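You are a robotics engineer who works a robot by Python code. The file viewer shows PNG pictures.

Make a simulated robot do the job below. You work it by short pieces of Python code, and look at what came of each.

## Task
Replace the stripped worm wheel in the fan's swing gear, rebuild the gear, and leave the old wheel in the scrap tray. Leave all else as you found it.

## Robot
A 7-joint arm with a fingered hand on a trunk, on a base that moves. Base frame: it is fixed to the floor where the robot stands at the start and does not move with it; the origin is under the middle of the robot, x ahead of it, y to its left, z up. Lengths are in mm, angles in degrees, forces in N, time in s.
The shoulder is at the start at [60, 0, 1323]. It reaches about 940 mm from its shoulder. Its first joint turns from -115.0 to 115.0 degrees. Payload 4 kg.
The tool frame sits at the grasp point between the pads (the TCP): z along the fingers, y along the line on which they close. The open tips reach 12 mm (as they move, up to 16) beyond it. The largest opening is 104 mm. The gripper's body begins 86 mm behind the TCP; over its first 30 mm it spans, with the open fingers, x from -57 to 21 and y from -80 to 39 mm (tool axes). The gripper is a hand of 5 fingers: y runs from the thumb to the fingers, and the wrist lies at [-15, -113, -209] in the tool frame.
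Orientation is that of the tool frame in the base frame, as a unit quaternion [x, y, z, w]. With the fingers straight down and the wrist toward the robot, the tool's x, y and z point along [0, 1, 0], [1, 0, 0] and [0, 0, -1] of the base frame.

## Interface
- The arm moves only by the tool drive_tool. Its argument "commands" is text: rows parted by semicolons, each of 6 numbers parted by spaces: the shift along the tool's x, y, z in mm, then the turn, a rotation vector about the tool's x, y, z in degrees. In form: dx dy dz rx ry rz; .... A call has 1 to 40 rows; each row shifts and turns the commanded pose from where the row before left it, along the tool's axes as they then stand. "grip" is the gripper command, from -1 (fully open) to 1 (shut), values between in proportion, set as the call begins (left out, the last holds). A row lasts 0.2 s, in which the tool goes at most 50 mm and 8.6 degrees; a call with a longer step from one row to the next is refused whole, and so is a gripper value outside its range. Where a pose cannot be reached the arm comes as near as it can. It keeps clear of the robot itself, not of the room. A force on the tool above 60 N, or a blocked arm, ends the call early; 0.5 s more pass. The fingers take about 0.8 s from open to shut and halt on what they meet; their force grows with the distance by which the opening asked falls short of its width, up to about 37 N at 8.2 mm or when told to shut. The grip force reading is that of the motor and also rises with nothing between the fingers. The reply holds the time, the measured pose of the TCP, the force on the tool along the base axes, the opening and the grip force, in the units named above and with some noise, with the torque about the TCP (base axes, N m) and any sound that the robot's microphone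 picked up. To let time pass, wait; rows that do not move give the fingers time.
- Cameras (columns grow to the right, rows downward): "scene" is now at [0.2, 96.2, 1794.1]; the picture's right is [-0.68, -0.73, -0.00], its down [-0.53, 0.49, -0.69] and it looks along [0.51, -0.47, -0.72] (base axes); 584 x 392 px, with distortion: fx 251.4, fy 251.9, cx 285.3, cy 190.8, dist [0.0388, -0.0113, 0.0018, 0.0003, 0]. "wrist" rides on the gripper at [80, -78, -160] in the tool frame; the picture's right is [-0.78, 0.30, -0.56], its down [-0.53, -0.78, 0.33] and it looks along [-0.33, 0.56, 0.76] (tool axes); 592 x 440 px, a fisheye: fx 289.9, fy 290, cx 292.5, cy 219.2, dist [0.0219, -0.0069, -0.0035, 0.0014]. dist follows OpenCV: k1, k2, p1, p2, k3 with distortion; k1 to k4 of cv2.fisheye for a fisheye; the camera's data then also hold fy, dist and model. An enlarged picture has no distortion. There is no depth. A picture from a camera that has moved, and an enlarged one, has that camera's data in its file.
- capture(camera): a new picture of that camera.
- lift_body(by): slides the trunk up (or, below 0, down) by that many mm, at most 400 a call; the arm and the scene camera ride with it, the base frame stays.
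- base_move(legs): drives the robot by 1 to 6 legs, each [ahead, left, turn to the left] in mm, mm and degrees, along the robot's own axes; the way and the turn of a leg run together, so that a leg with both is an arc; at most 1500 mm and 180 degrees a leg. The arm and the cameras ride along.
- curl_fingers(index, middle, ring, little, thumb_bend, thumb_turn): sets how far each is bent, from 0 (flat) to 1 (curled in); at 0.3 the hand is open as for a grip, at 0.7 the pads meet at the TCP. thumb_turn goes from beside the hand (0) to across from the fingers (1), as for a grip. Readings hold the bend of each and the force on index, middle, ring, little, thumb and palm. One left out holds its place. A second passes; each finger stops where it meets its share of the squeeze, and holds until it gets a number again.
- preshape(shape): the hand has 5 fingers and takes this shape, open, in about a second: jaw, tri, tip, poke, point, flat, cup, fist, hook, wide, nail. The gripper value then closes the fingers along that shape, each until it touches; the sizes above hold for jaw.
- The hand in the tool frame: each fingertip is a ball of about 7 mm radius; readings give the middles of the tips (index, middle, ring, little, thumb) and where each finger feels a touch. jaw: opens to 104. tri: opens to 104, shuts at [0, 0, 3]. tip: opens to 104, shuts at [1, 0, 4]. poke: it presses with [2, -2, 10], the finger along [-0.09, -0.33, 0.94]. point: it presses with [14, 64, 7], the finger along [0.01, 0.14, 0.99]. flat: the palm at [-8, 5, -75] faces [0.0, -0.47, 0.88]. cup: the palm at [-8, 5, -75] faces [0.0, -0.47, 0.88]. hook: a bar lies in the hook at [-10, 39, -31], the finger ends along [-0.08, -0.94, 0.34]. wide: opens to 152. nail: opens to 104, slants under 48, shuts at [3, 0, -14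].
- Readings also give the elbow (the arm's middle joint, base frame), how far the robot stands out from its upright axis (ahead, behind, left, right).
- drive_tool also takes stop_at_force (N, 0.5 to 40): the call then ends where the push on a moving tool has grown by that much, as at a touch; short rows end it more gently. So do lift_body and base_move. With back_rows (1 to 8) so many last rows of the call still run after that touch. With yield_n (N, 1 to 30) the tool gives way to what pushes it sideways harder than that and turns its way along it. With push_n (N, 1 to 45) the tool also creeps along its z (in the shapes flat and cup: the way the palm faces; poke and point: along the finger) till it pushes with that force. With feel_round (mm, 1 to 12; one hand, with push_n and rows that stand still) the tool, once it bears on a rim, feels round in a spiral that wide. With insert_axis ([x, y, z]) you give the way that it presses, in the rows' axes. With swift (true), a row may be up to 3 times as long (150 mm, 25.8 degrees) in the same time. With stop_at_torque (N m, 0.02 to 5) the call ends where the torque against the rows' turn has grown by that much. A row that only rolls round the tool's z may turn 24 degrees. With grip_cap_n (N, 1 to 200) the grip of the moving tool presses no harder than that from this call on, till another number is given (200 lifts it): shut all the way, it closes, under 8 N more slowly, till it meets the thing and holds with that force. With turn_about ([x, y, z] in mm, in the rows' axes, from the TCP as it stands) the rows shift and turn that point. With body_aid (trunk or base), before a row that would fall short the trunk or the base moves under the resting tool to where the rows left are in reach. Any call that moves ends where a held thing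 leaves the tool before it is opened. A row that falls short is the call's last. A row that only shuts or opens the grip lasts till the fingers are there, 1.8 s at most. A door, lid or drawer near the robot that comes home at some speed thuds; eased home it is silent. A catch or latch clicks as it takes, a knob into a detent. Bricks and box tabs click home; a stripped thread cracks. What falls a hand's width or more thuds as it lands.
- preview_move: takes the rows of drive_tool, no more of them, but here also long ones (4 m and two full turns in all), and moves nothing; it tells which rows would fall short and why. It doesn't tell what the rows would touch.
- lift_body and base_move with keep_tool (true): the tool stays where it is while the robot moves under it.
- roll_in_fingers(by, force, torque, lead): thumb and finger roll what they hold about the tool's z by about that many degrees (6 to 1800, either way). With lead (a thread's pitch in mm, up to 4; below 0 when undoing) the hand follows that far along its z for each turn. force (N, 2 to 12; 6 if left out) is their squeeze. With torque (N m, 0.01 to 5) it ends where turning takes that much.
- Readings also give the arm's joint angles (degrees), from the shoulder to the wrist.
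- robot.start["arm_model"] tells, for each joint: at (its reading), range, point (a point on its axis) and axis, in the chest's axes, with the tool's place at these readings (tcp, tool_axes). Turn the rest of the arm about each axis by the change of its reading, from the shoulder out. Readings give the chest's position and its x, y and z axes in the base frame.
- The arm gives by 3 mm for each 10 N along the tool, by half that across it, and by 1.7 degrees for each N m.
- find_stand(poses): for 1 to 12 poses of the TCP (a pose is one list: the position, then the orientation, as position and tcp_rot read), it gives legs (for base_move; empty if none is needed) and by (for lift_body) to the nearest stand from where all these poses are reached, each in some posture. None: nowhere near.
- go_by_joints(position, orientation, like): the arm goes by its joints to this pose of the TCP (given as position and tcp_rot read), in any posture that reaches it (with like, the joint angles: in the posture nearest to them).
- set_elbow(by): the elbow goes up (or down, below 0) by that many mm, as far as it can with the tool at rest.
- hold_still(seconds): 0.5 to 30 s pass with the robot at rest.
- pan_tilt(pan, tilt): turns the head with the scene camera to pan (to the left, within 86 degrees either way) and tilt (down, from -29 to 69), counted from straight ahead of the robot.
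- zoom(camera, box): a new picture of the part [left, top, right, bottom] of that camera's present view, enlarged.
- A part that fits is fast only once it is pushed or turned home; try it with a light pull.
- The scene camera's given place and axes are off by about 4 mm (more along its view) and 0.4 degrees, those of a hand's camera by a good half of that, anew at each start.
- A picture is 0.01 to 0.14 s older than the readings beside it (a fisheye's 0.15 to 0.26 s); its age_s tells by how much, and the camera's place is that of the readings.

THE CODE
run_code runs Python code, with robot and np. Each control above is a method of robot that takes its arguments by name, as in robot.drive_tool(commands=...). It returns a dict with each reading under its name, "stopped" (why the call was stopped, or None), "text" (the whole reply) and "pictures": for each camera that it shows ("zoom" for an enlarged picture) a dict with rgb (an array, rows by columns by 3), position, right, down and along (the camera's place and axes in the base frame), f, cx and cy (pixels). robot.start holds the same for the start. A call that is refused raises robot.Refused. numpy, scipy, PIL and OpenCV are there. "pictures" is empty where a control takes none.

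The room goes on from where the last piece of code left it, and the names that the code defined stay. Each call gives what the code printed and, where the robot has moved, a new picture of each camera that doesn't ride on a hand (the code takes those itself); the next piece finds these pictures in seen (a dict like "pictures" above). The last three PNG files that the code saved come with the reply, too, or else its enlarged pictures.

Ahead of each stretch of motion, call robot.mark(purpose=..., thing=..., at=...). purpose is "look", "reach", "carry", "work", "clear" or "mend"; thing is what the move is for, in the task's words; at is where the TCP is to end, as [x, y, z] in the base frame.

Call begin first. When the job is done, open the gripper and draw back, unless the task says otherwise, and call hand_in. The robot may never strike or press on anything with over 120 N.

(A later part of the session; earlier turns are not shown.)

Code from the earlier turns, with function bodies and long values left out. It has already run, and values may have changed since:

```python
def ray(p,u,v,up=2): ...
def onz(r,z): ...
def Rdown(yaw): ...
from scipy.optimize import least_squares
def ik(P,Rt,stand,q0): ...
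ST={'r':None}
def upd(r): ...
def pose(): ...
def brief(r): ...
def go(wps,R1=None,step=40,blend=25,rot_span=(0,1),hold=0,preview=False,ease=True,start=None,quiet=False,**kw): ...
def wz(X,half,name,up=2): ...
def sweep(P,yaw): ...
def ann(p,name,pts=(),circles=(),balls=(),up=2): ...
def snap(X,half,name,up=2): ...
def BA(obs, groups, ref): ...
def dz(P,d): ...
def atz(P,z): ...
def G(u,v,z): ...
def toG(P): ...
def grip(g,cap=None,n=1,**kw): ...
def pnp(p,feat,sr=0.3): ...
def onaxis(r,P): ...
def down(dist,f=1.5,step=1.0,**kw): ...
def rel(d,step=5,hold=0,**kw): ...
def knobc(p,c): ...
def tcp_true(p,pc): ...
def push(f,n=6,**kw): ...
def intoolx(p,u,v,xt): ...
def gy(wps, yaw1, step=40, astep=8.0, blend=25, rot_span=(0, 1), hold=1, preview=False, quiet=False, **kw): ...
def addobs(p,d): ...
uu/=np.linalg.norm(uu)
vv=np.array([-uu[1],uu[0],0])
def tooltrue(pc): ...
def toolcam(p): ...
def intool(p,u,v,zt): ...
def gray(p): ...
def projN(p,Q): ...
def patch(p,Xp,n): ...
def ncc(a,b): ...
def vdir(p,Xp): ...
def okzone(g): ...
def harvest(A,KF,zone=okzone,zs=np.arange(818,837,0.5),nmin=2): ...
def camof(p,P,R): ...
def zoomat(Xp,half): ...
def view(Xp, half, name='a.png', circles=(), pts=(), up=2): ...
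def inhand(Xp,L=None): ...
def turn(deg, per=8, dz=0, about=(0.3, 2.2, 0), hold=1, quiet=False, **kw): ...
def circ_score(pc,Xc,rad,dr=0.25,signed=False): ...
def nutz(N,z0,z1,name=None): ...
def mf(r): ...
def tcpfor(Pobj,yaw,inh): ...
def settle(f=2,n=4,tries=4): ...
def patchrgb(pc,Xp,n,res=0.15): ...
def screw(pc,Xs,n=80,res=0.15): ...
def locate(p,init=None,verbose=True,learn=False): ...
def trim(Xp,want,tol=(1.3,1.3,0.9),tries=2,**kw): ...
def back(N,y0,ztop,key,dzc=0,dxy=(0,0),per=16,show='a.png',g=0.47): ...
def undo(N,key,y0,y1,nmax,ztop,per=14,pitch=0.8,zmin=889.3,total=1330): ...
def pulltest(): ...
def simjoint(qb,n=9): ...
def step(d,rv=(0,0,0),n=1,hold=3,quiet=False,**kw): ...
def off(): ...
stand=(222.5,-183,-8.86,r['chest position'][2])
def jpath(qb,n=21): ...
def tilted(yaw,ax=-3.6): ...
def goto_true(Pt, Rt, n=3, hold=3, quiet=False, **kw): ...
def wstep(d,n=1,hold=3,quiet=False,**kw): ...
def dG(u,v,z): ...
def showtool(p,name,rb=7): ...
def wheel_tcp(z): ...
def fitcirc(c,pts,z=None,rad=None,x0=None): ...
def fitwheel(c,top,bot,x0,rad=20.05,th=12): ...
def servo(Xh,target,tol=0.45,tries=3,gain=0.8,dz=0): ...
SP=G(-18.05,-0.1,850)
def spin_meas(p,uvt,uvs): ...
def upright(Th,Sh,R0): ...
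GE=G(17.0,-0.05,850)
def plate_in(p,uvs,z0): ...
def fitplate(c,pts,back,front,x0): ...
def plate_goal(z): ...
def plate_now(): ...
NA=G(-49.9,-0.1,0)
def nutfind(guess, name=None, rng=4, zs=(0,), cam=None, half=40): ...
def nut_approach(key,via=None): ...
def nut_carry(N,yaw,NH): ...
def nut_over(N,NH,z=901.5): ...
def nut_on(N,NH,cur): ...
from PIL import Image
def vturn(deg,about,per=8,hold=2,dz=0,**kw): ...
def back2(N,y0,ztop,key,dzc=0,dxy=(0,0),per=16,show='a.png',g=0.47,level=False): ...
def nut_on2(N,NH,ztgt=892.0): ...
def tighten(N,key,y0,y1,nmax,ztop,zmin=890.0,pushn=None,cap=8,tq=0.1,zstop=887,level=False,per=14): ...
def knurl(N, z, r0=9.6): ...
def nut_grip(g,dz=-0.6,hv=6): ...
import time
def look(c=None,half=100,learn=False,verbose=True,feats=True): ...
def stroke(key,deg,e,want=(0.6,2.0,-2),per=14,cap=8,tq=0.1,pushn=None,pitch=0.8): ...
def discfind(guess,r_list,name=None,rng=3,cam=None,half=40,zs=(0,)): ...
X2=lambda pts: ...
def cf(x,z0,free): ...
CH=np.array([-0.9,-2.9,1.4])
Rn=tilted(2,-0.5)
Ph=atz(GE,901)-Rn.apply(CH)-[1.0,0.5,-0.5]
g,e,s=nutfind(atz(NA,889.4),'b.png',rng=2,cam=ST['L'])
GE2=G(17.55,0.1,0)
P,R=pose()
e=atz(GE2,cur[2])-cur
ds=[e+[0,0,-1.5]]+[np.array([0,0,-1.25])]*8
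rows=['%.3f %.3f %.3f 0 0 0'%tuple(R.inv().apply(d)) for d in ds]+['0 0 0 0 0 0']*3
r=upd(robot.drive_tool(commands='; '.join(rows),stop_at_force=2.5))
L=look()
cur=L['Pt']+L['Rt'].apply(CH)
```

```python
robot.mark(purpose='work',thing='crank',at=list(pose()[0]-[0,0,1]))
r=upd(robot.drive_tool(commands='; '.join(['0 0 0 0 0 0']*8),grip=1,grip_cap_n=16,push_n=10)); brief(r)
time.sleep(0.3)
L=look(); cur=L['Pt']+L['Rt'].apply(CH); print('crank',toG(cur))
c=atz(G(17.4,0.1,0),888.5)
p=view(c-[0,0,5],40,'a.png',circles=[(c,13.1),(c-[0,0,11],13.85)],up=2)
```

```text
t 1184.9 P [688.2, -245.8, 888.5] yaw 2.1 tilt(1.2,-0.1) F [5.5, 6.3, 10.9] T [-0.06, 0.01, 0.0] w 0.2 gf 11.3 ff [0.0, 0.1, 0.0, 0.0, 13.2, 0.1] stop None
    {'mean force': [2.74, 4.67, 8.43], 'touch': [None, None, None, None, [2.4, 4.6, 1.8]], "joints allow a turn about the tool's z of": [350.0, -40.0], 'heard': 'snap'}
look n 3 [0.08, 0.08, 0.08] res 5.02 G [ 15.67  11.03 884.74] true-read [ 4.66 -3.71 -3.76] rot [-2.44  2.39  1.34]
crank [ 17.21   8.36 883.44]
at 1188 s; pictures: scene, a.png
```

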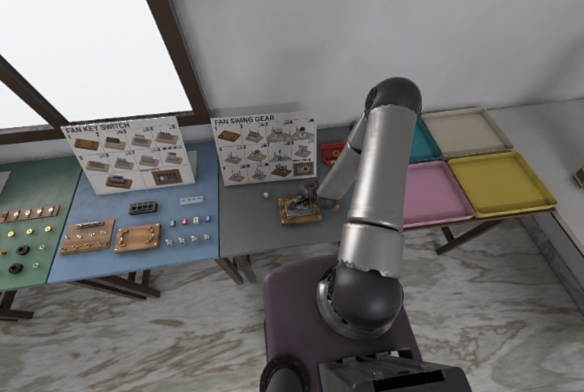

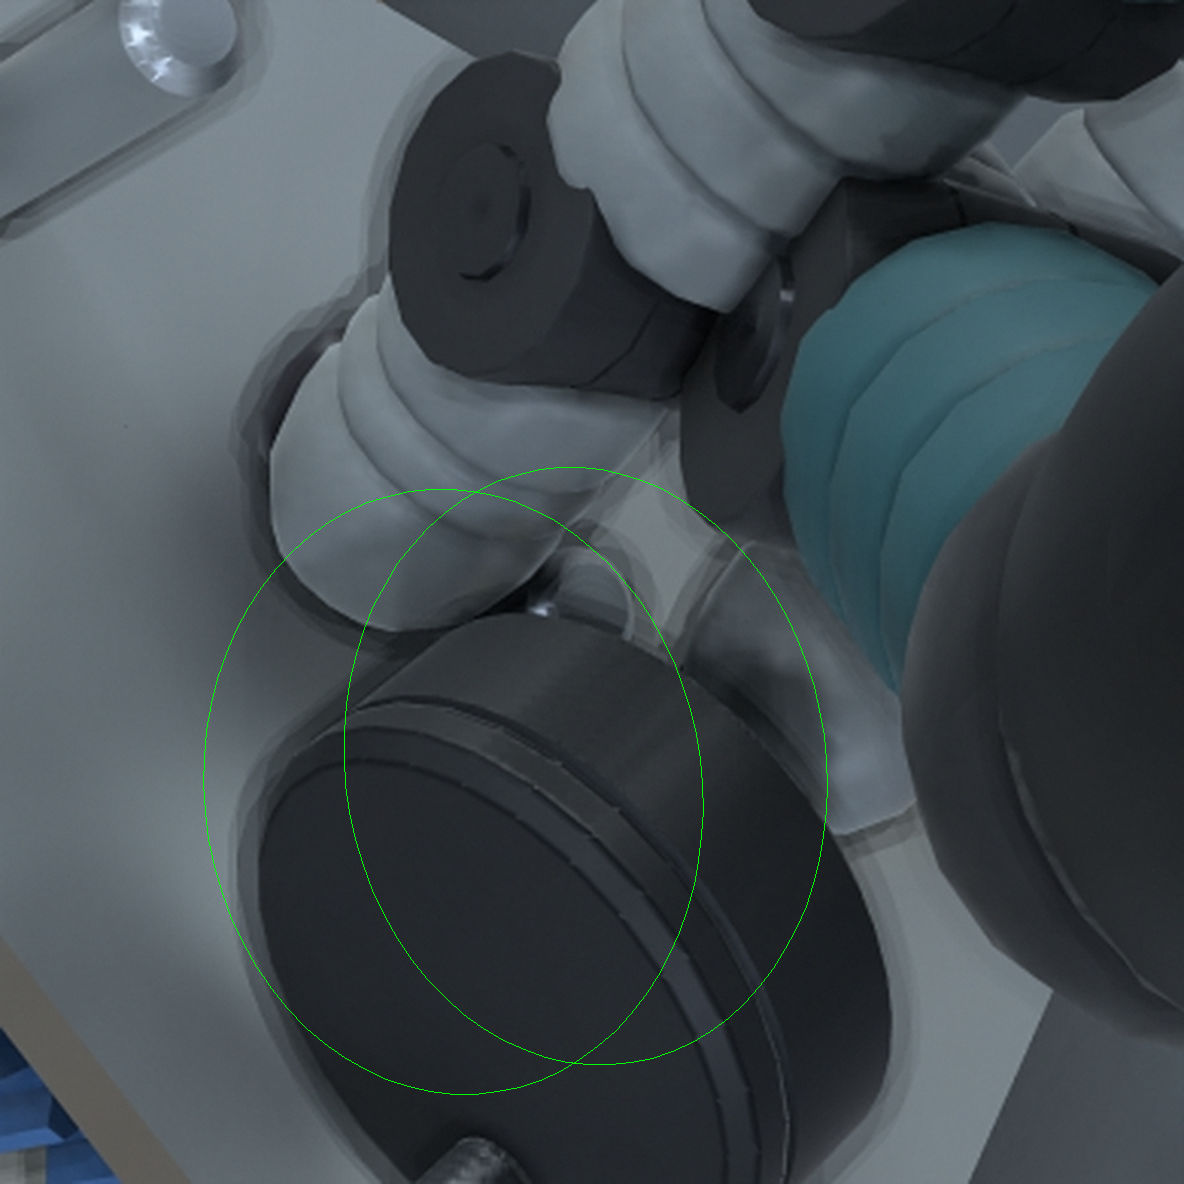

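```python
pf=robot.capture(camera='wrist')['pictures']['wrist']; Image.fromarray(pf['rgb']).resize((1184,880),Image.LANCZOS).save('a.png')
p=robot.zoom(camera='wrist',box=[190,180,380,370])['pictures']['zoom']; Image.fromarray(p['rgb']).resize((1184,1184),Image.LANCZOS).save('b.png')
p=robot.zoom(camera='scene',box=[255,165,355,245])['pictures']['zoom']; Image.fromarray(p['rgb']).resize((p['rgb'].shape[1]*2,p['rgb'].shape[0]*2),Image.LANCZOS).save('c.png')
print(ST['r']['text'])
```

```text
t: 1184.9
position: [688.2, -245.8, 888.5]
tcp_rot: [0.694, 0.72, 0.007, 0.008]
contact_force: [5.5, 6.3, 10.9]
mean force: [2.74, 4.67, 8.43]
wrist_torque: [-0.06, 0.01, 0.0]
width: 0.2
gripper_force: 11.3
shape: tri
bend: [0.66, 0.67, 0.95, 0.96, 0.73, 1.0]
finger forces: [0.0, 0.1, 0.0, 0.0, 13.2, 0.1]
fingertips: [[9.7, 7.9, 5.1], [-9.8, 11.2, 4.2], [-25.1, -7.1, -54.8], [-36.1, -8.3, -61.8], [3.3, 4.3, -1.6]]
touch: [-, -, -, -, [2.4, 4.6, 1.8]]
joint angles: [21.3, 71.6, 14.8, 115.3, -7.9, -40.0, -24.2]
elbow: [567.2, -360.8, 1431.9]
joints allow a turn about the tool's z of: [350.0, -40.0]
trunk travel left (down, up): [-903.0, 87.0]
robot x, y, heading: [222.3, -183.2, -8.8]
stands out: [524.0, 276.0, 276.0, 276.0]
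chest position: [222.4, -181.4, 1324.1]
chest axes: [[0.9881, -0.1539, -0.0015], [0.1539, 0.9881, -0.0012], [0.0017, 0.0009, 1.0]]
head pan, tilt: [-8.0, 59.9]
heard: snap
at 1188 s; pictures: a.png, b.png, c.png
```

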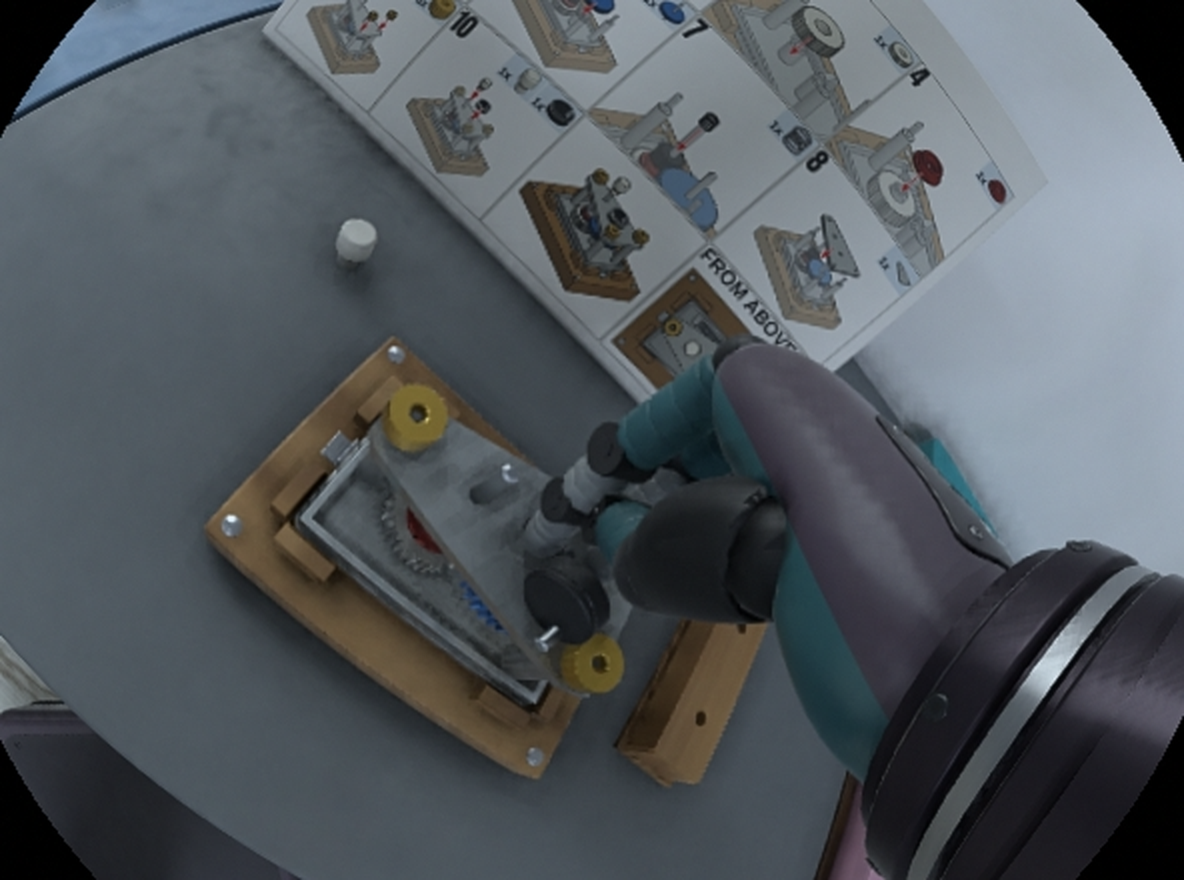

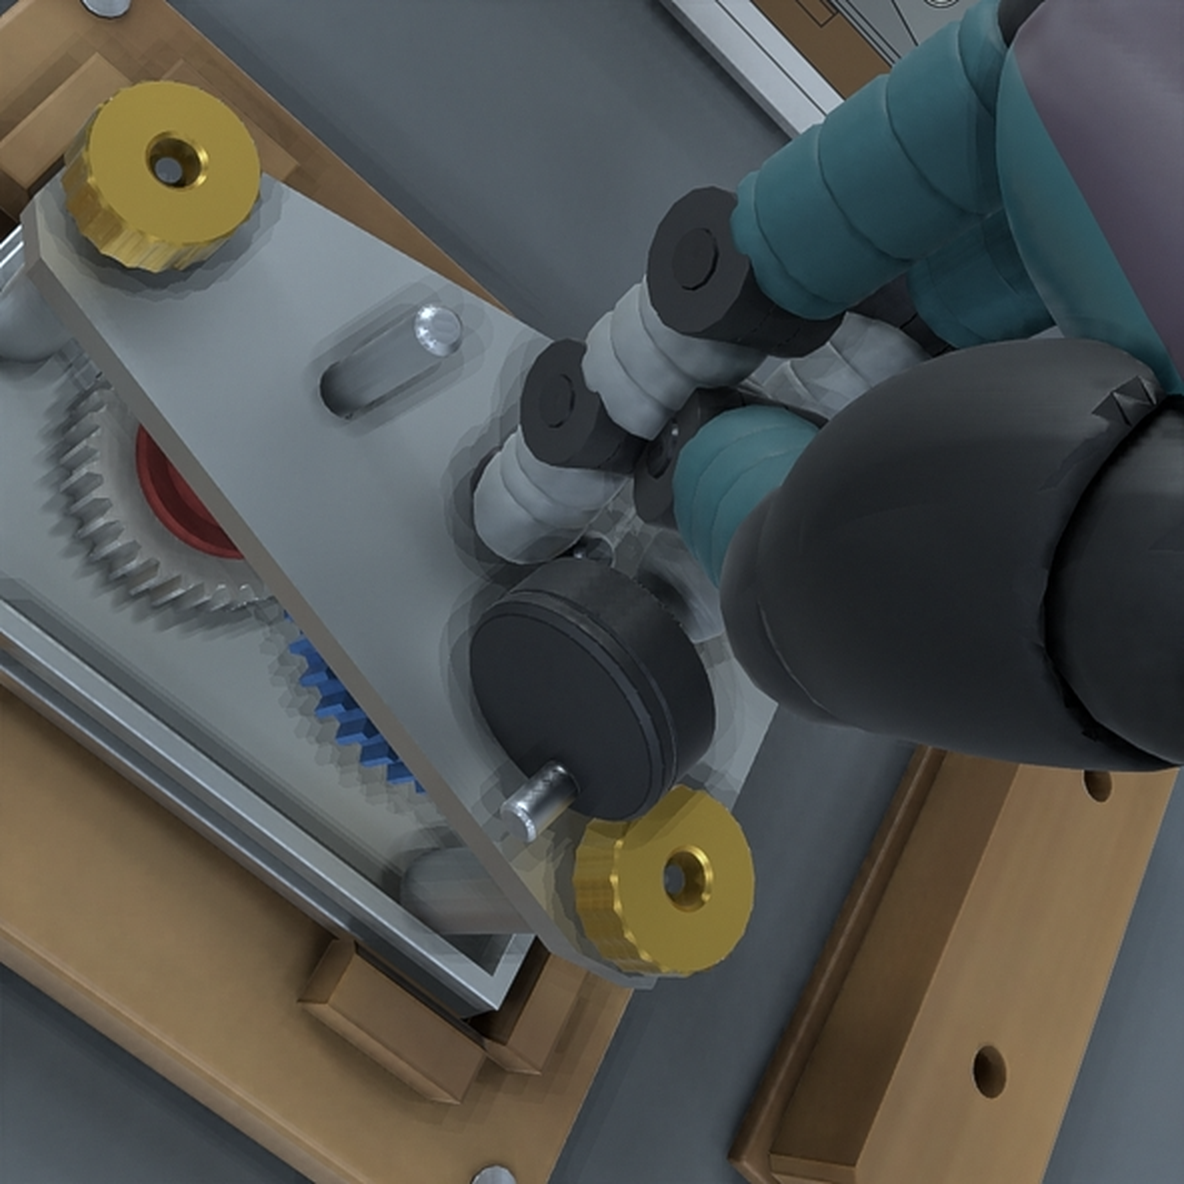

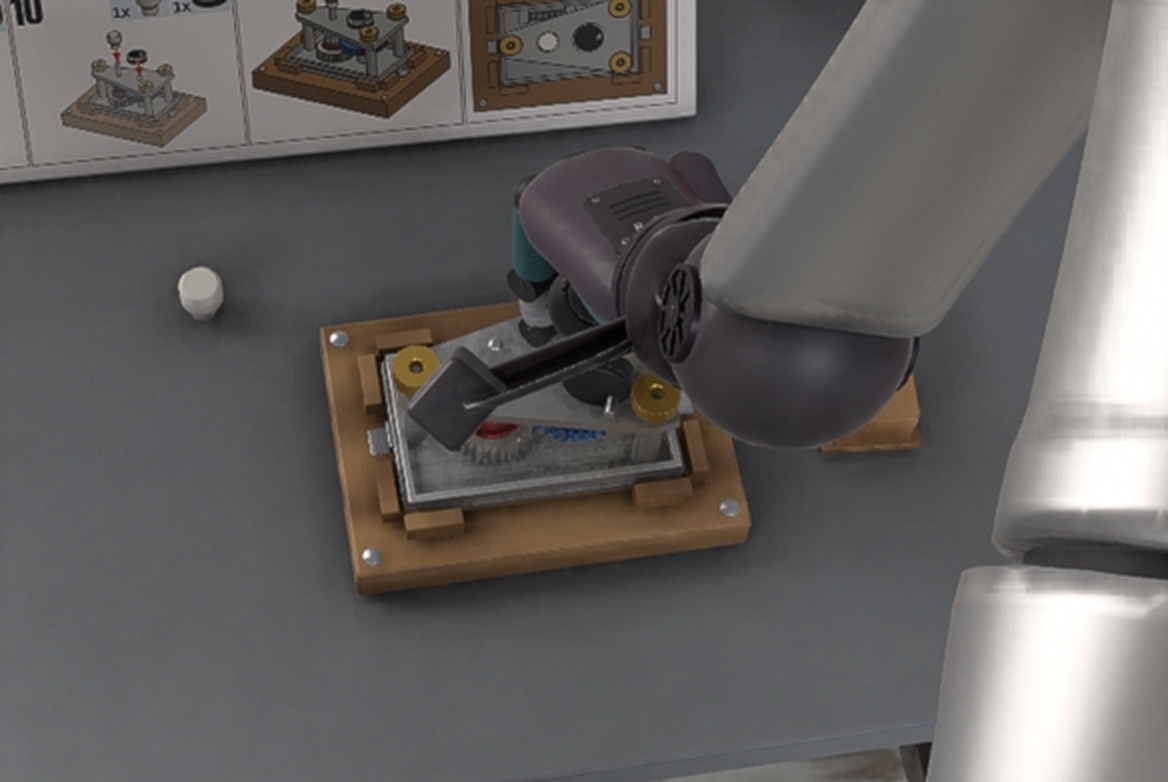

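```python
r=upd(robot.hold_still(seconds=0.5)); brief(r); print(r['fingertips'])
L=look()
p=view(G(17.5,-6,884),26,'a.png',circles=[(atz(GE2,885),2.0),(atz(GE2,884),3.0),(atz(GE2,876.2),3.4)],up=2)
ann(p['c'],'b.png',up=2)
print([toG(L['Pt']+L['Rt'].apply(f)) for f in r['fingertips']])
```

```text
t 1188.1 P [682.7, -248.9, 885.7] yaw 2.1 tilt(0.5,0.0) F [-2.8, -0.8, 9.8] T [0.08, 0.0, -0.01] w 0.2 gf 16.2 ff [9.2, 0.1, 0.1, 0.1, 0.0, 0.0] stop None
    {'mean force': [-1.96, -0.95, 9.5], 'touch': [[6.9, 1.0, 9.8], None, None, None, None]}
[[8.0, -0.9, 2.5], [-10.4, 3.2, 0.9], [-24.9, -3.5, -65.6], [-38.3, -5.3, -70.7], [3.1, 23.7, -9.6]]
look n 4 [0.08, 0.08, 0.08, 0.2] res 0.27 G [ 16.88   2.12 885.09] true-read [ 1.17 -0.49 -0.61] rot [-0.03  0.08 -0.1 ]
[array([  9.18,  -0.21, 882.58]), array([ 26.52,   7.17, 884.22]), array([ 42.05,   2.77, 950.68]), array([ 55.55,   3.41, 955.78]), array([  9.51,  24.78, 894.86])]
at 1188 s; pictures: scene, a.png, b.png
```

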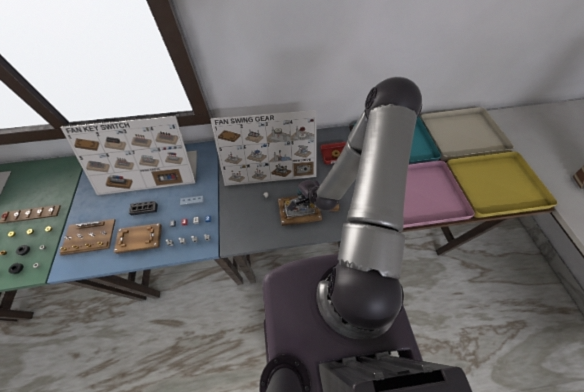

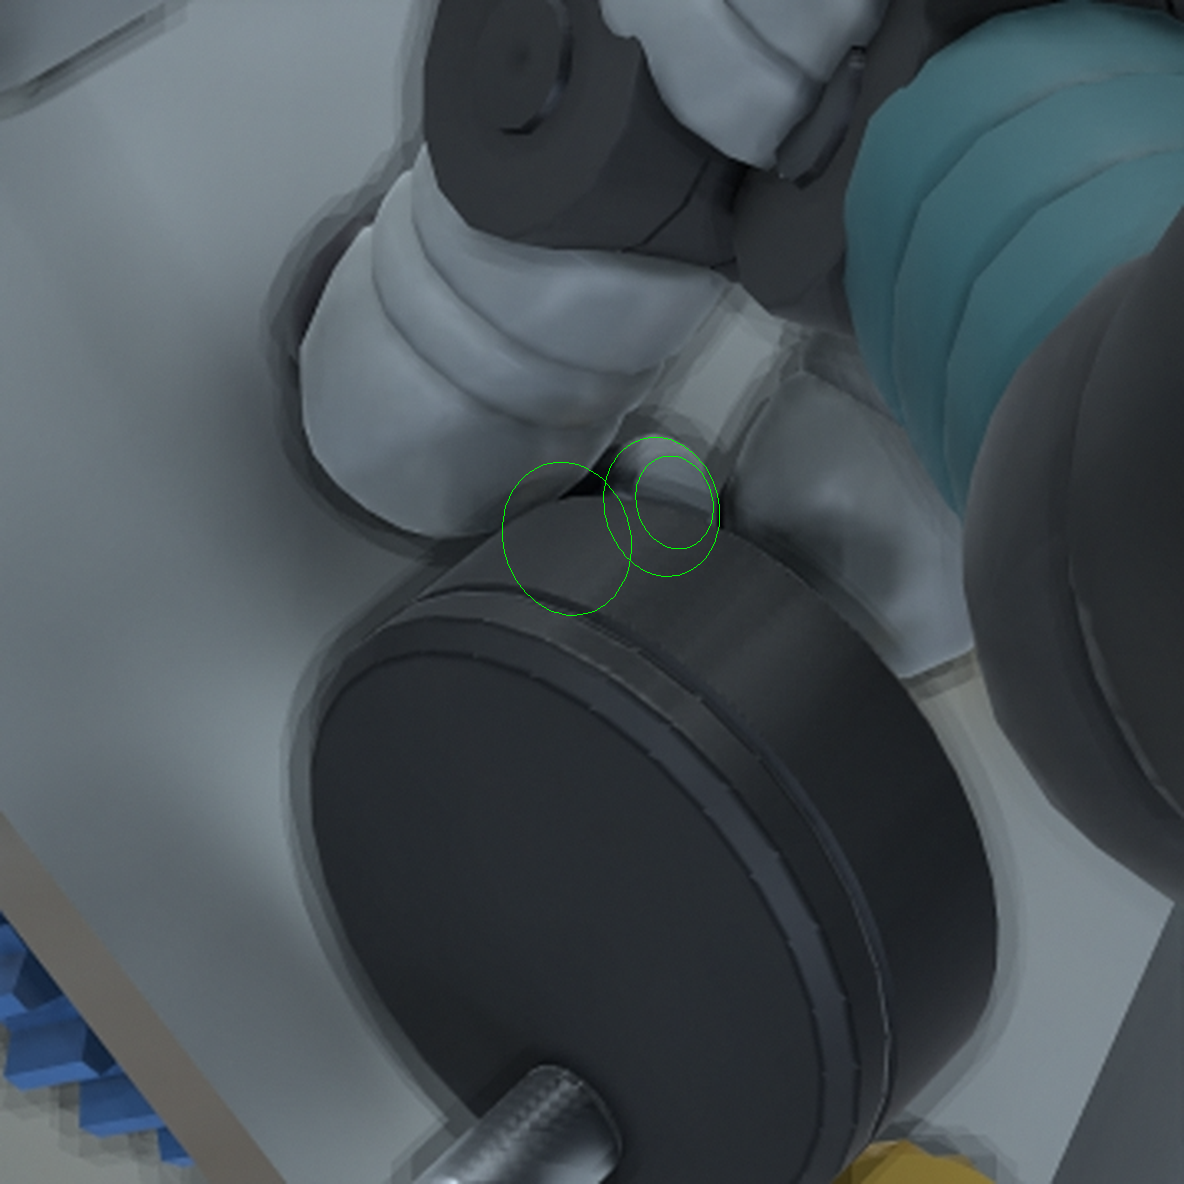

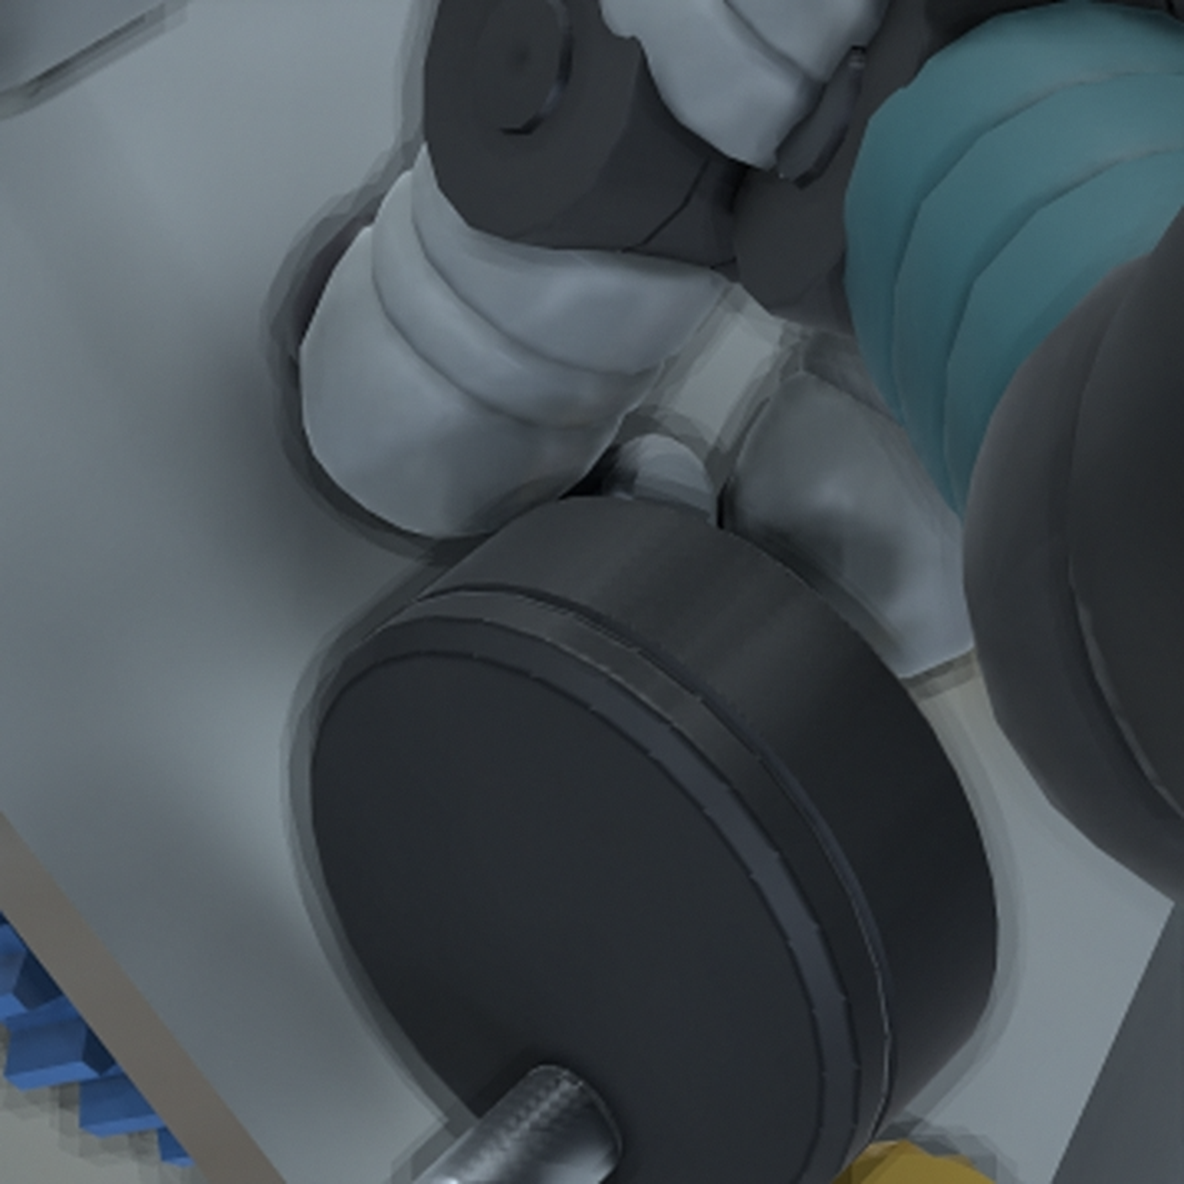

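```python
p=view(G(22,-14,890),34,'a.png',up=2); pc=p['c']
im=Image.fromarray(p['rgb']).resize((1184,1184),Image.LANCZOS); a=np.array(im).astype(float); a=255*(a/255)**0.6; Image.fromarray(a.astype(np.uint8)).save('a.png')
print(toG(pc['position']))
```

```text
[ -49.15  -89.65 1044.68]
at 1188 s; pictures: a.png
```

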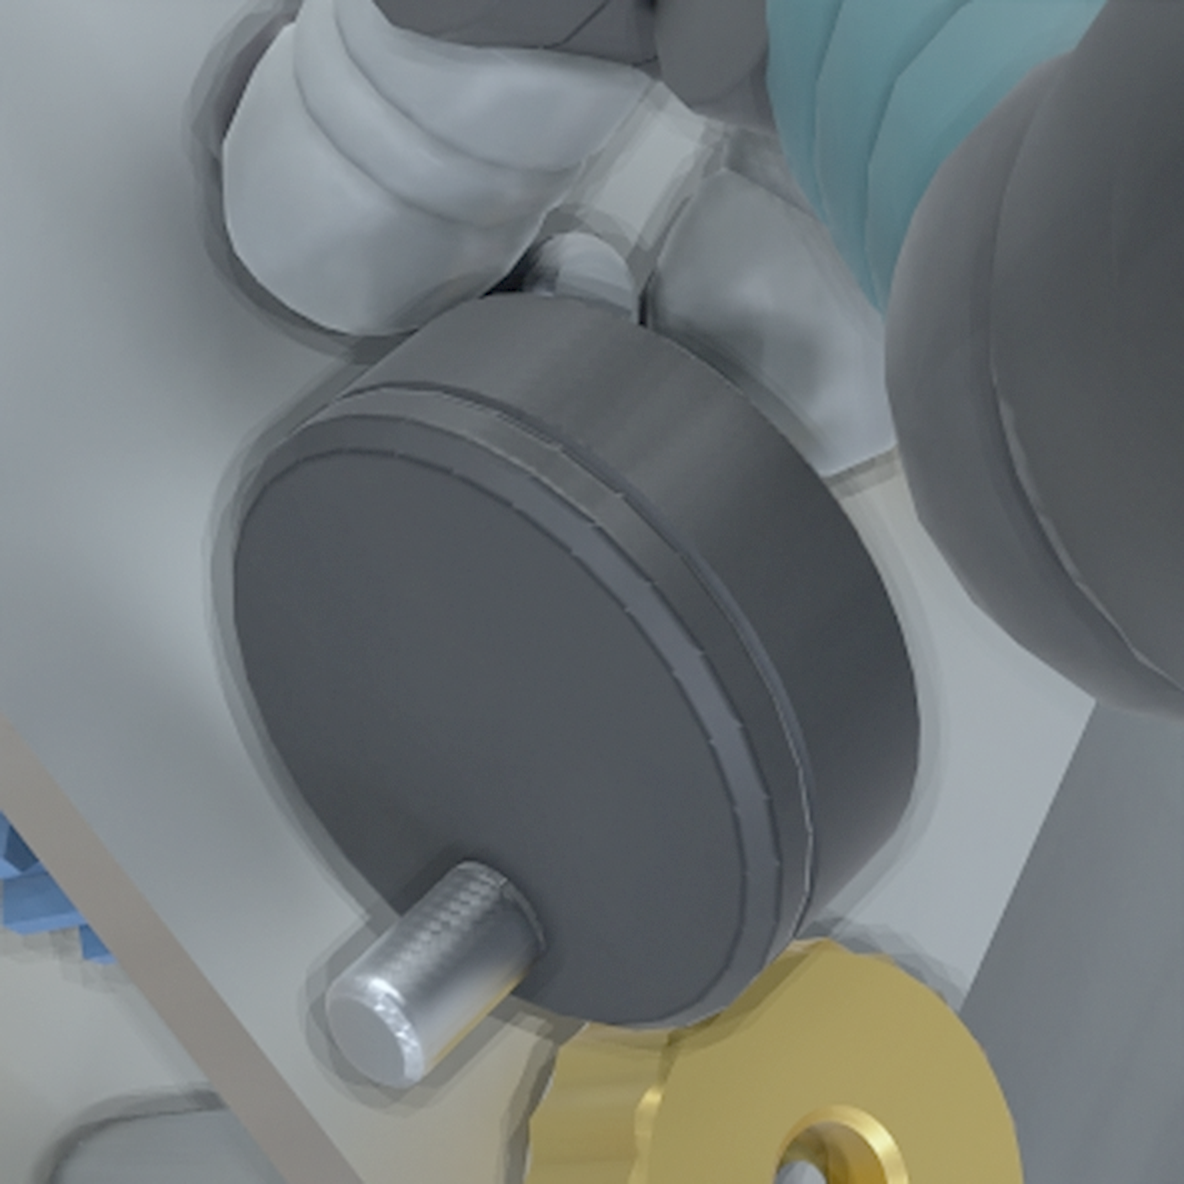

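```python
inner=[(345,450),(400,453),(455,472),(512,503),(572,550),(627,608),(675,675),(712,740),(737,812),(747,875),(742,940),(720,990),(290,465),(250,505),(235,570),(240,640),(262,715),(300,790),(350,860),(400,912),(520,998),(590,1022)]
backr=[(500,294),(560,295),(640,323),(715,372),(790,445),(850,530),(895,620),(918,710),(917,770)]
def planecirc(pc,pts,c,n):
    out=[]
    for q in pts:
        o,d=ray(pc,*q); X=o+d*((c-o)@n)/(d@n); out.append(np.linalg.norm(X-c))
    return np.array(out)
def nrm(az,el): return np.cos(el)*(np.cos(az)*uu+np.sin(az)*vv)+np.array([0,0,np.sin(el)])
def f(x):
    c=G(*x[:3]); n=nrm(x[3],x[4]); return np.r_[planecirc(pc,inner,c,n)-13.1,planecirc(pc,backr,c-n*x[5],n)-13.9,(x[5]-11)*0.5]
s=least_squares(f,[22,-16,890,-1.57,0.2,11]); x=s.x; print(x[:3],np.degrees(x[3:5]),x[5],np.abs(s.fun).max())
c=G(*x[:3]); n=nrm(x[3],x[4])
o,d=ray(pc,497,912); Xf=o+d*((c-o)@n)/(d@n); o,d=ray(pc,370,1035); Xt=o+d*((c+8.5*n-o)@n)/(d@n); print('pin foot',toG(Xf),np.linalg.norm(Xf-c),'top',toG(Xt),toG(Xt-8.5*n))
e1=np.cross(n,[0,0,1]); e1/=np.linalg.norm(e1); e2=np.cross(n,e1)
for dd in (2.8,11):
    Q=np.array([c-n*dd+14*(np.cos(t)*e1+np.sin(t)*e2) for t in np.linspace(0,6.28,72)]); print(dd,toG(Q[Q[:,2].argmin()]),toG(Q[Q[:,2].argmax()]),toG(Q[0]),toG(Q[36]))
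try: print(toG(np.array(PLATE)))
except Exception as ex: print(ex)
for q in [(0,715),(180,945),(360,1180),(1095,703),(965,1010)]: print(toG(onz(ray(pc,*q),876.2)))
```

```text
[ 20.02 -21.22 890.57] [-110.3     4.37] 10.337066222998777 0.33146688850061157
pin foot [ 26.64 -24.1  885.31] 8.935995517213016 top [ 23.46 -31.88 887.  ] [ 26.4  -23.93 886.35]
2.8 [ 20.9  -19.71 876.4 ] [ 21.68 -17.72 904.31] [  7.86 -13.75 890.36] [ 34.13 -23.42 890.95]
11 [ 23.74 -12.04 875.78] [ 24.52 -10.06 903.69] [ 10.7   -6.08 889.73] [ 36.96 -15.75 890.33]
name 'PLATE' is not defined
[  7.33 -27.23 876.2 ]
[ 19.09 -29.94 876.2 ]
[ 31.08 -32.84 876.2 ]
[ 53.62   6.34 876.2 ]
[ 53.87  -9.95 876.2 ]
at 1188 s; pictures: none, as the robot has not moved
```

```python
CRK={'c':c.copy(),'n':n.copy()}
P,R=pose(); robot.mark(purpose='mend',thing='crank',at=list(P+dG(0,9,45)))
ds=[dG(0,1.5,2.5),dG(0,3,2.5),dG(0,3,5),dG(0,1.5,9),dG(0,0,12),dG(0,0,10),dG(0,0,5)]
rows=['%.3f %.3f %.3f 0 0 0'%tuple(R.inv().apply(d)) for d in ds]+['0 0 0 0 0 0']*2
r=upd(robot.drive_tool(commands='; '.join(rows))); brief(r); print(r['fingertips'])
time.sleep(0.3)
L=look(); p=view(G(22,-14,890),40,'a.png',up=2); pc=p['c']
```

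```text
t 1188.8 P [683.4, -249.4, 886.3] yaw 2.1 tilt(0.4,-0.1) F [0.1, 0.8, 3.4] T [0.02, -0.02, -0.02] w 0.2 gf 15.9 ff [3.2, 0.1, 0.0, 0.0, 0.1, 0.1] stop stopped in row 2: the held thing left the tool; the commanded pose is now the measured one
    {'touch': [[5.7, 1.8, 10.9], None, None, None, None], "joints allow a turn about the tool's z of": [350.0, -40.0], 'stopped in row 2': 'the held thing left the tool; the commanded pose is now the measured one'}
[[8.4, 0.6, 2.2], [-12.4, 3.8, 1.0], [-24.9, -3.5, -65.6], [-38.3, -5.3, -70.7], [2.5, 23.9, -10.7]]
look n 4 [0.08, 0.08, 0.08, 0.2] res 0.19 G [ 16.01   2.9  885.55] true-read [ 1.37  0.76 -0.75] rot [-0.01  0.09 -0.05]
at 1189 s; pictures: scene, a.png
```

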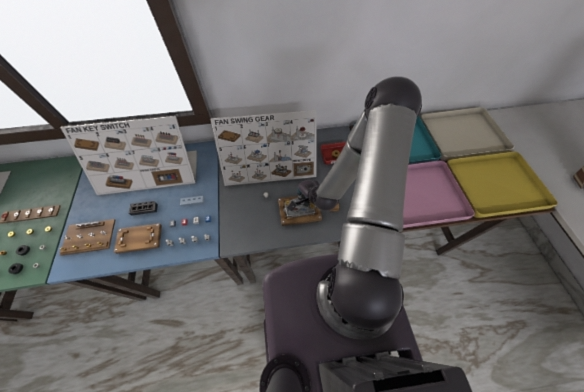

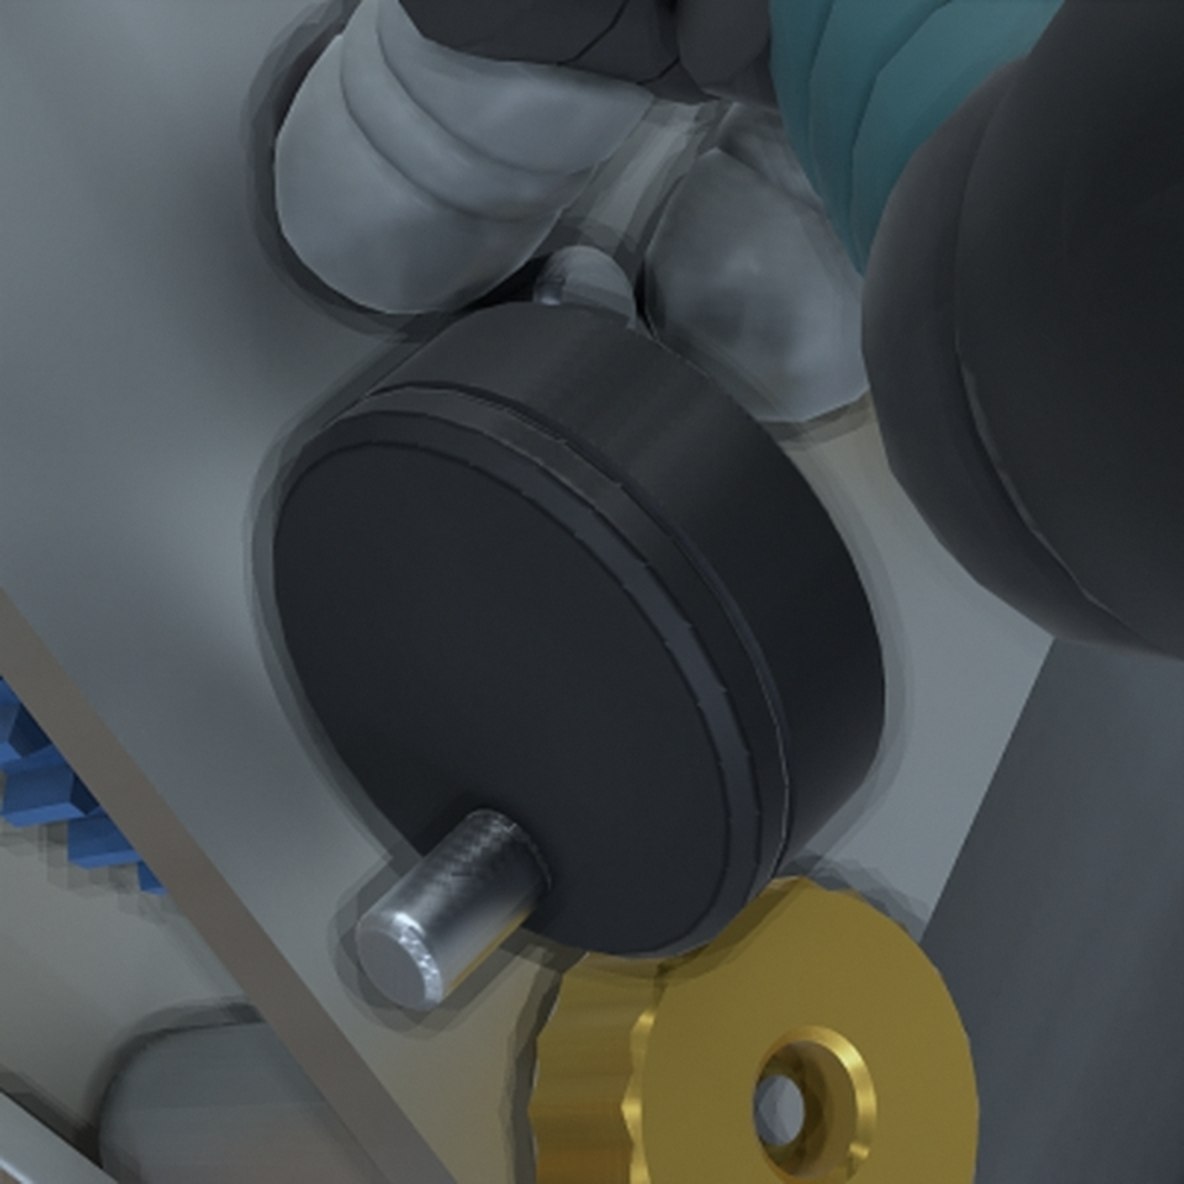

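```python
P,R=pose()
ds=[dG(0,2,2.5),dG(0,3,3),dG(0,2.5,5),dG(0,1,9),dG(0,0,12),dG(0,0,10),dG(0,0,5)]
rows=['%.3f %.3f %.3f 0 0 0'%tuple(R.inv().apply(d)) for d in ds]+['0 0 0 0 0 0']*2
r=upd(robot.drive_tool(commands='; '.join(rows))); brief(r); print(r['fingertips'])
time.sleep(0.3)
L=look(); p=view(G(22,-14,890),40,'a.png',up=2); pc=p['c']
```

```text
t 1190.8 P [691.1, -250.6, 931.8] yaw 1.9 tilt(0.5,-0.2) F [-0.2, 0.4, 0.7] T [0.01, -0.02, 0.03] w 0.2 gf 16.3 ff [0.0, 0.1, 0.1, 0.0, 0.0, 0.1] stop None
    {'mean force': [-0.61, 0.04, 0.44], "joints allow a turn about the tool's z of": [350.0, -210.0]}
[[8.2, -2.8, 1.6], [-10.2, 0.1, 0.1], [-24.9, -3.5, -65.6], [-37.5, -5.9, -70.9], [2.0, 20.6, -9.5]]
look n 4 [0.08, 0.08, 0.08, 0.2] res 0.19 G [ 16.64  10.8  930.11] true-read [ 1.39  0.16 -1.69] rot [0.   0.04 0.05]
at 1191 s; pictures: scene, a.png
```

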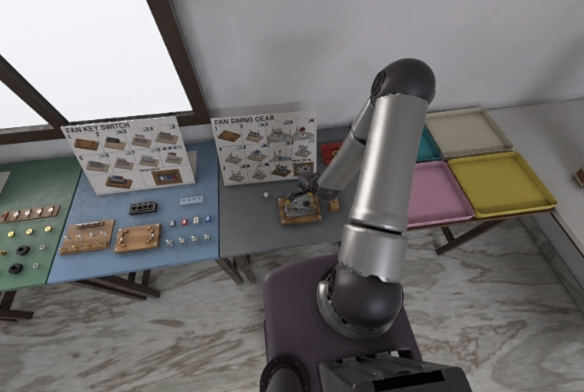

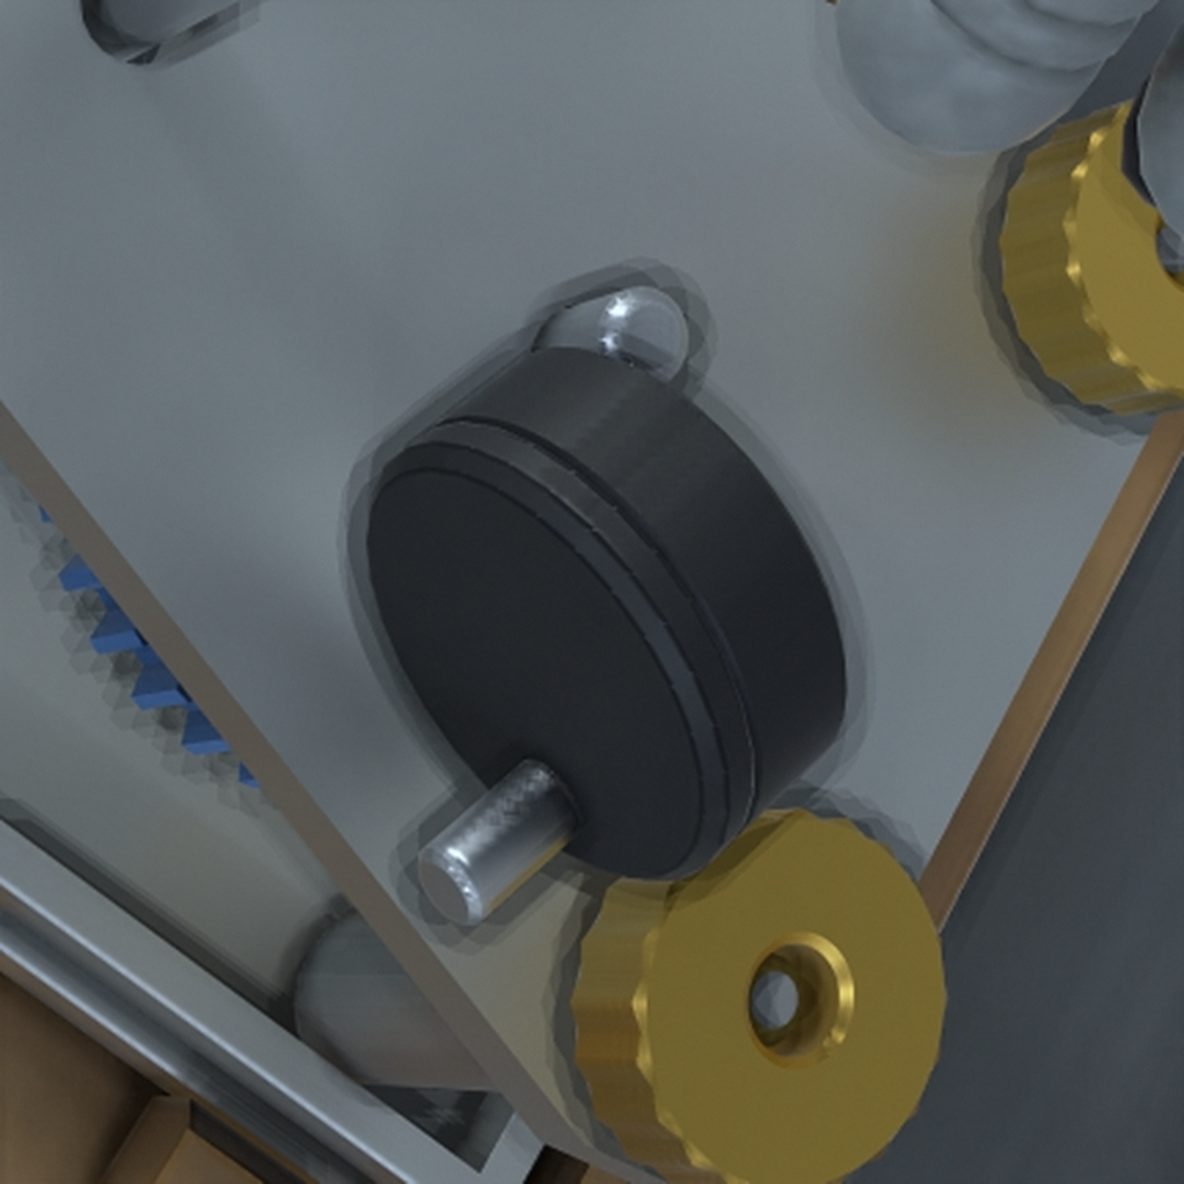

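```python
inner=[(420,470),(465,478),(515,502),(562,540),(612,594),(650,648),(682,712),(700,770),(702,820),(688,858),(390,482),(370,515),(368,560),(382,615),(410,675),(450,737),(490,785),(590,865),(640,878)]
backr=[(550,347),(600,353),(660,380),(720,425),(770,485),(812,555),(838,625),(846,690)]
def f(x):
    c=G(x[0],x[1],890.2); n=nrm(x[2],0); return np.r_[planecirc(pc,inner,c,n)-x[4],planecirc(pc,backr,c-n*x[3],n)-13.9]
s=least_squares(f,[22,-16,-1.9,11,13.1]); x=s.x; print(x[:2],np.degrees(x[2]),x[3:],np.abs(s.fun).max())
c=G(x[0],x[1],890.2); n=nrm(x[2],0); CRK={'c':c,'n':n,'mid':c-n*5.5}; yawc=np.degrees(np.arctan2(-n[1],-n[0])); print(toG(CRK['mid']),yawc)
ann(pc,'a.png',circles=[(atz(GE2,885),2.0),(atz(GE2,884),3.0)],pts=[c],up=1)
q0=np.array(ST['r']['joint angles'])
print(ik(atz(CRK['mid'],900),Rdown(yawc),stand,q0)[:2])
for yw in (-30,-8.6,15):
  for ax in (-40,-50):
    for uv in ((-130,-10),(-140,20)):
        q,e_,el=ik(G(uv[0],uv[1],826),tilted(yw,-ax),stand,q0); print(yw,-ax,uv,q.round(0),round(e_,2),tilted(yw,-ax).apply([0,0,1]).round(2))
```

```text
[ 20.15 -21.26] -110.13741874829307 [11.1  14.22] 1.1501859686070492
[ 22.04 -16.1  890.2 ] -28.670305531217497
(array([ 13.67,  71.09,  16.82, 119.43,  25.48, -51.32, -17.07]), np.float64(0.0003775947056215291))
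-30 40 (-130, -10) [-17.  79.  -2.  83.  12.  20.  27.] 0.0 [-0.56  0.32 -0.77]
-30 40 (-140, 20) [-17.  81.  -2.  76.   9.  25.  30.] 0.0 [-0.56  0.32 -0.77]
-30 50 (-130, -10) [-10.  83.   4.  75.   6.  34.  27.] 0.0 [-0.66  0.38 -0.64]
-30 50 (-140, 20) [-10.  85.   4.  67.   4.  39.  29.] 0.0 [-0.66  0.38 -0.64]
-8.6 40 (-130, -10) [-17.  80.  -0.  81.   3.  22.  14.] 0.0 [-0.64  0.1  -0.77]
-8.6 40 (-140, 20) [-17.  82.   0.  73.   1.  28.  16.] 0.0 [-0.64  0.1  -0.77]
-8.6 50 (-130, -10) [-13.  84.   4.  70.  -1.  38.  15.] 0.0 [-0.76  0.11 -0.64]
-8.6 50 (-140, 20) [-13.  87.   5.  62.  -3.  44.  16.] 0.0 [-0.76  0.11 -0.64]
15 40 (-130, -10) [-18.  80.   2.  79.  -5.  24.  -1.] 0.0 [-0.62 -0.17 -0.77]
15 40 (-140, 20) [-17.  83.   3.  71.  -7.  29.   0.] 0.0 [-0.62 -0.17 -0.77]
15 50 (-130, -10) [-17.  85.   4.  68.  -8.  41.   1.] 0.0 [-0.74 -0.2  -0.64]
15 50 (-140, 20) [-17.  88.   5.  59.  -9.  46.   1.] 0.0 [-0.74 -0.2  -0.64]
at 1191 s; pictures: a.png
```

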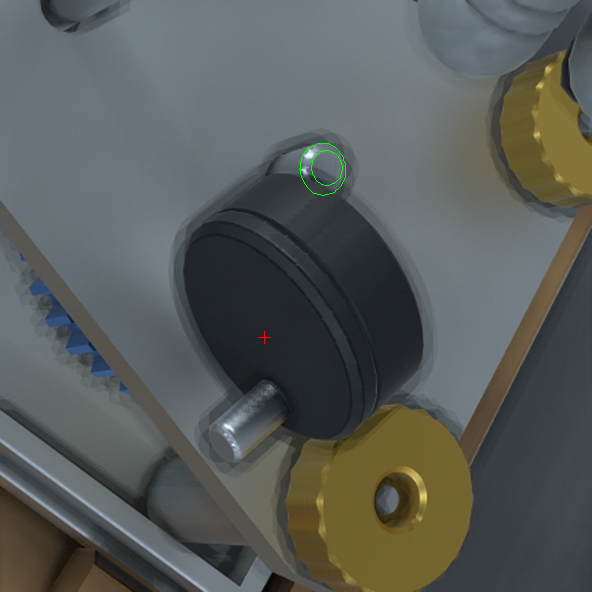

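```python
def f(x):
    c=G(*x[:3]); n=nrm(x[3],x[4]); return np.r_[planecirc(pc,inner,c,n)-13.1,planecirc(pc,backr,c-n*x[5],n)-13.9,(x[5]-11)*0.5]
s=least_squares(f,[22,-16,890,-1.9,0.05,11]); x=s.x; print(x[:3],np.degrees(x[3:5]),x[5],np.abs(s.fun).max())
def f(x):
    c=G(x[0],x[1],890.5); n=nrm(x[2],x[3]); return np.r_[planecirc(pc,inner,c,n)-13.1,planecirc(pc,backr,c-n*x[4],n)-13.9,(x[4]-11)*0.5]
s=least_squares(f,[22,-16,-1.9,0.05,11]); x=s.x; print(x[:2],np.degrees(x[2:4]),x[4],np.abs(s.fun).max())
q1=ik(atz(CRK['mid'],900),Rdown(-28.7),stand,q0)[0]
for uv in ((-190,-50),(-150,-60),(-200,0)):
  for yw in (-50,-28.7,0):
    out=[]
    for ax in (10,20,30):
        q=q1.copy()
        for t in np.linspace(0.1,1,10):
            q,e_,el=ik(atz(CRK['mid'],900)*(1-t)+G(uv[0],uv[1],826)*t,tilted(-28.7*(1-t)+yw*t,ax*t),stand,q)
        out.append(q.round(0)[[2,4,5,6]])
    print(uv,yw,out)
ps=robot.capture(camera='scene')['pictures']['scene']
p=robot.zoom(camera='scene',box=[215,165,345,255])['pictures']['zoom']; ann(p,'b.png',pts=[G(u,v,802.3) for u in (-250,-200,-150) for v in (-100,-50,0)],up=2)
```

```text
[ 20.6  -20.77 888.8 ] [-109.98    4.08] 10.739438131928395 0.26465470955900017
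[ 20.02 -21.29] [-109.95    3.79] 10.602884679712758 0.2977324611449639
(-190, -50) -50 [array([ 35.,  69., -59., -21.]), array([ 33.,  75., -48., -28.]), array([ 32.,  85., -37., -42.])]
(-190, -50) -28.7 [array([ 29.,  56., -51., -28.]), array([ 27.,  68., -38., -39.]), array([ 27.,  88., -30., -61.])]
(-190, -50) 0 [array([ 22.,  35., -39., -34.]), array([ 14.,  53., -21., -43.]), array([-11.,  59.,   9., -31.])]
(-150, -60) -50 [array([ 32.,  63., -58., -17.]), array([ 30.,  69., -45., -25.]), array([ 28.,  80., -33., -38.])]
(-150, -60) -28.7 [array([ 27.,  50., -51., -24.]), array([ 24.,  60., -36., -34.]), array([ 20.,  83., -23., -55.])]
(-150, -60) 0 [array([ 20.,  28., -41., -31.]), array([ 14.,  41., -23., -38.]), array([ -3.,  52.,   1., -35.])]
(-200, 0) -50 [array([ 34.,  74., -56., -30.]), array([ 34.,  82., -46., -40.]), array([ 35.,  94., -40., -55.])]
(-200, 0) -28.7 [array([ 28.,  63., -46., -37.]), array([ 27.,  79., -36., -53.]), array([ 31.,  98., -34., -77.])]
(-200, 0) 0 [array([ 19.,  42., -31., -39.]), array([  1.,  66.,  -7., -48.]), array([-20.,  56.,  19., -23.])]
at 1191 s; pictures: b.png
```

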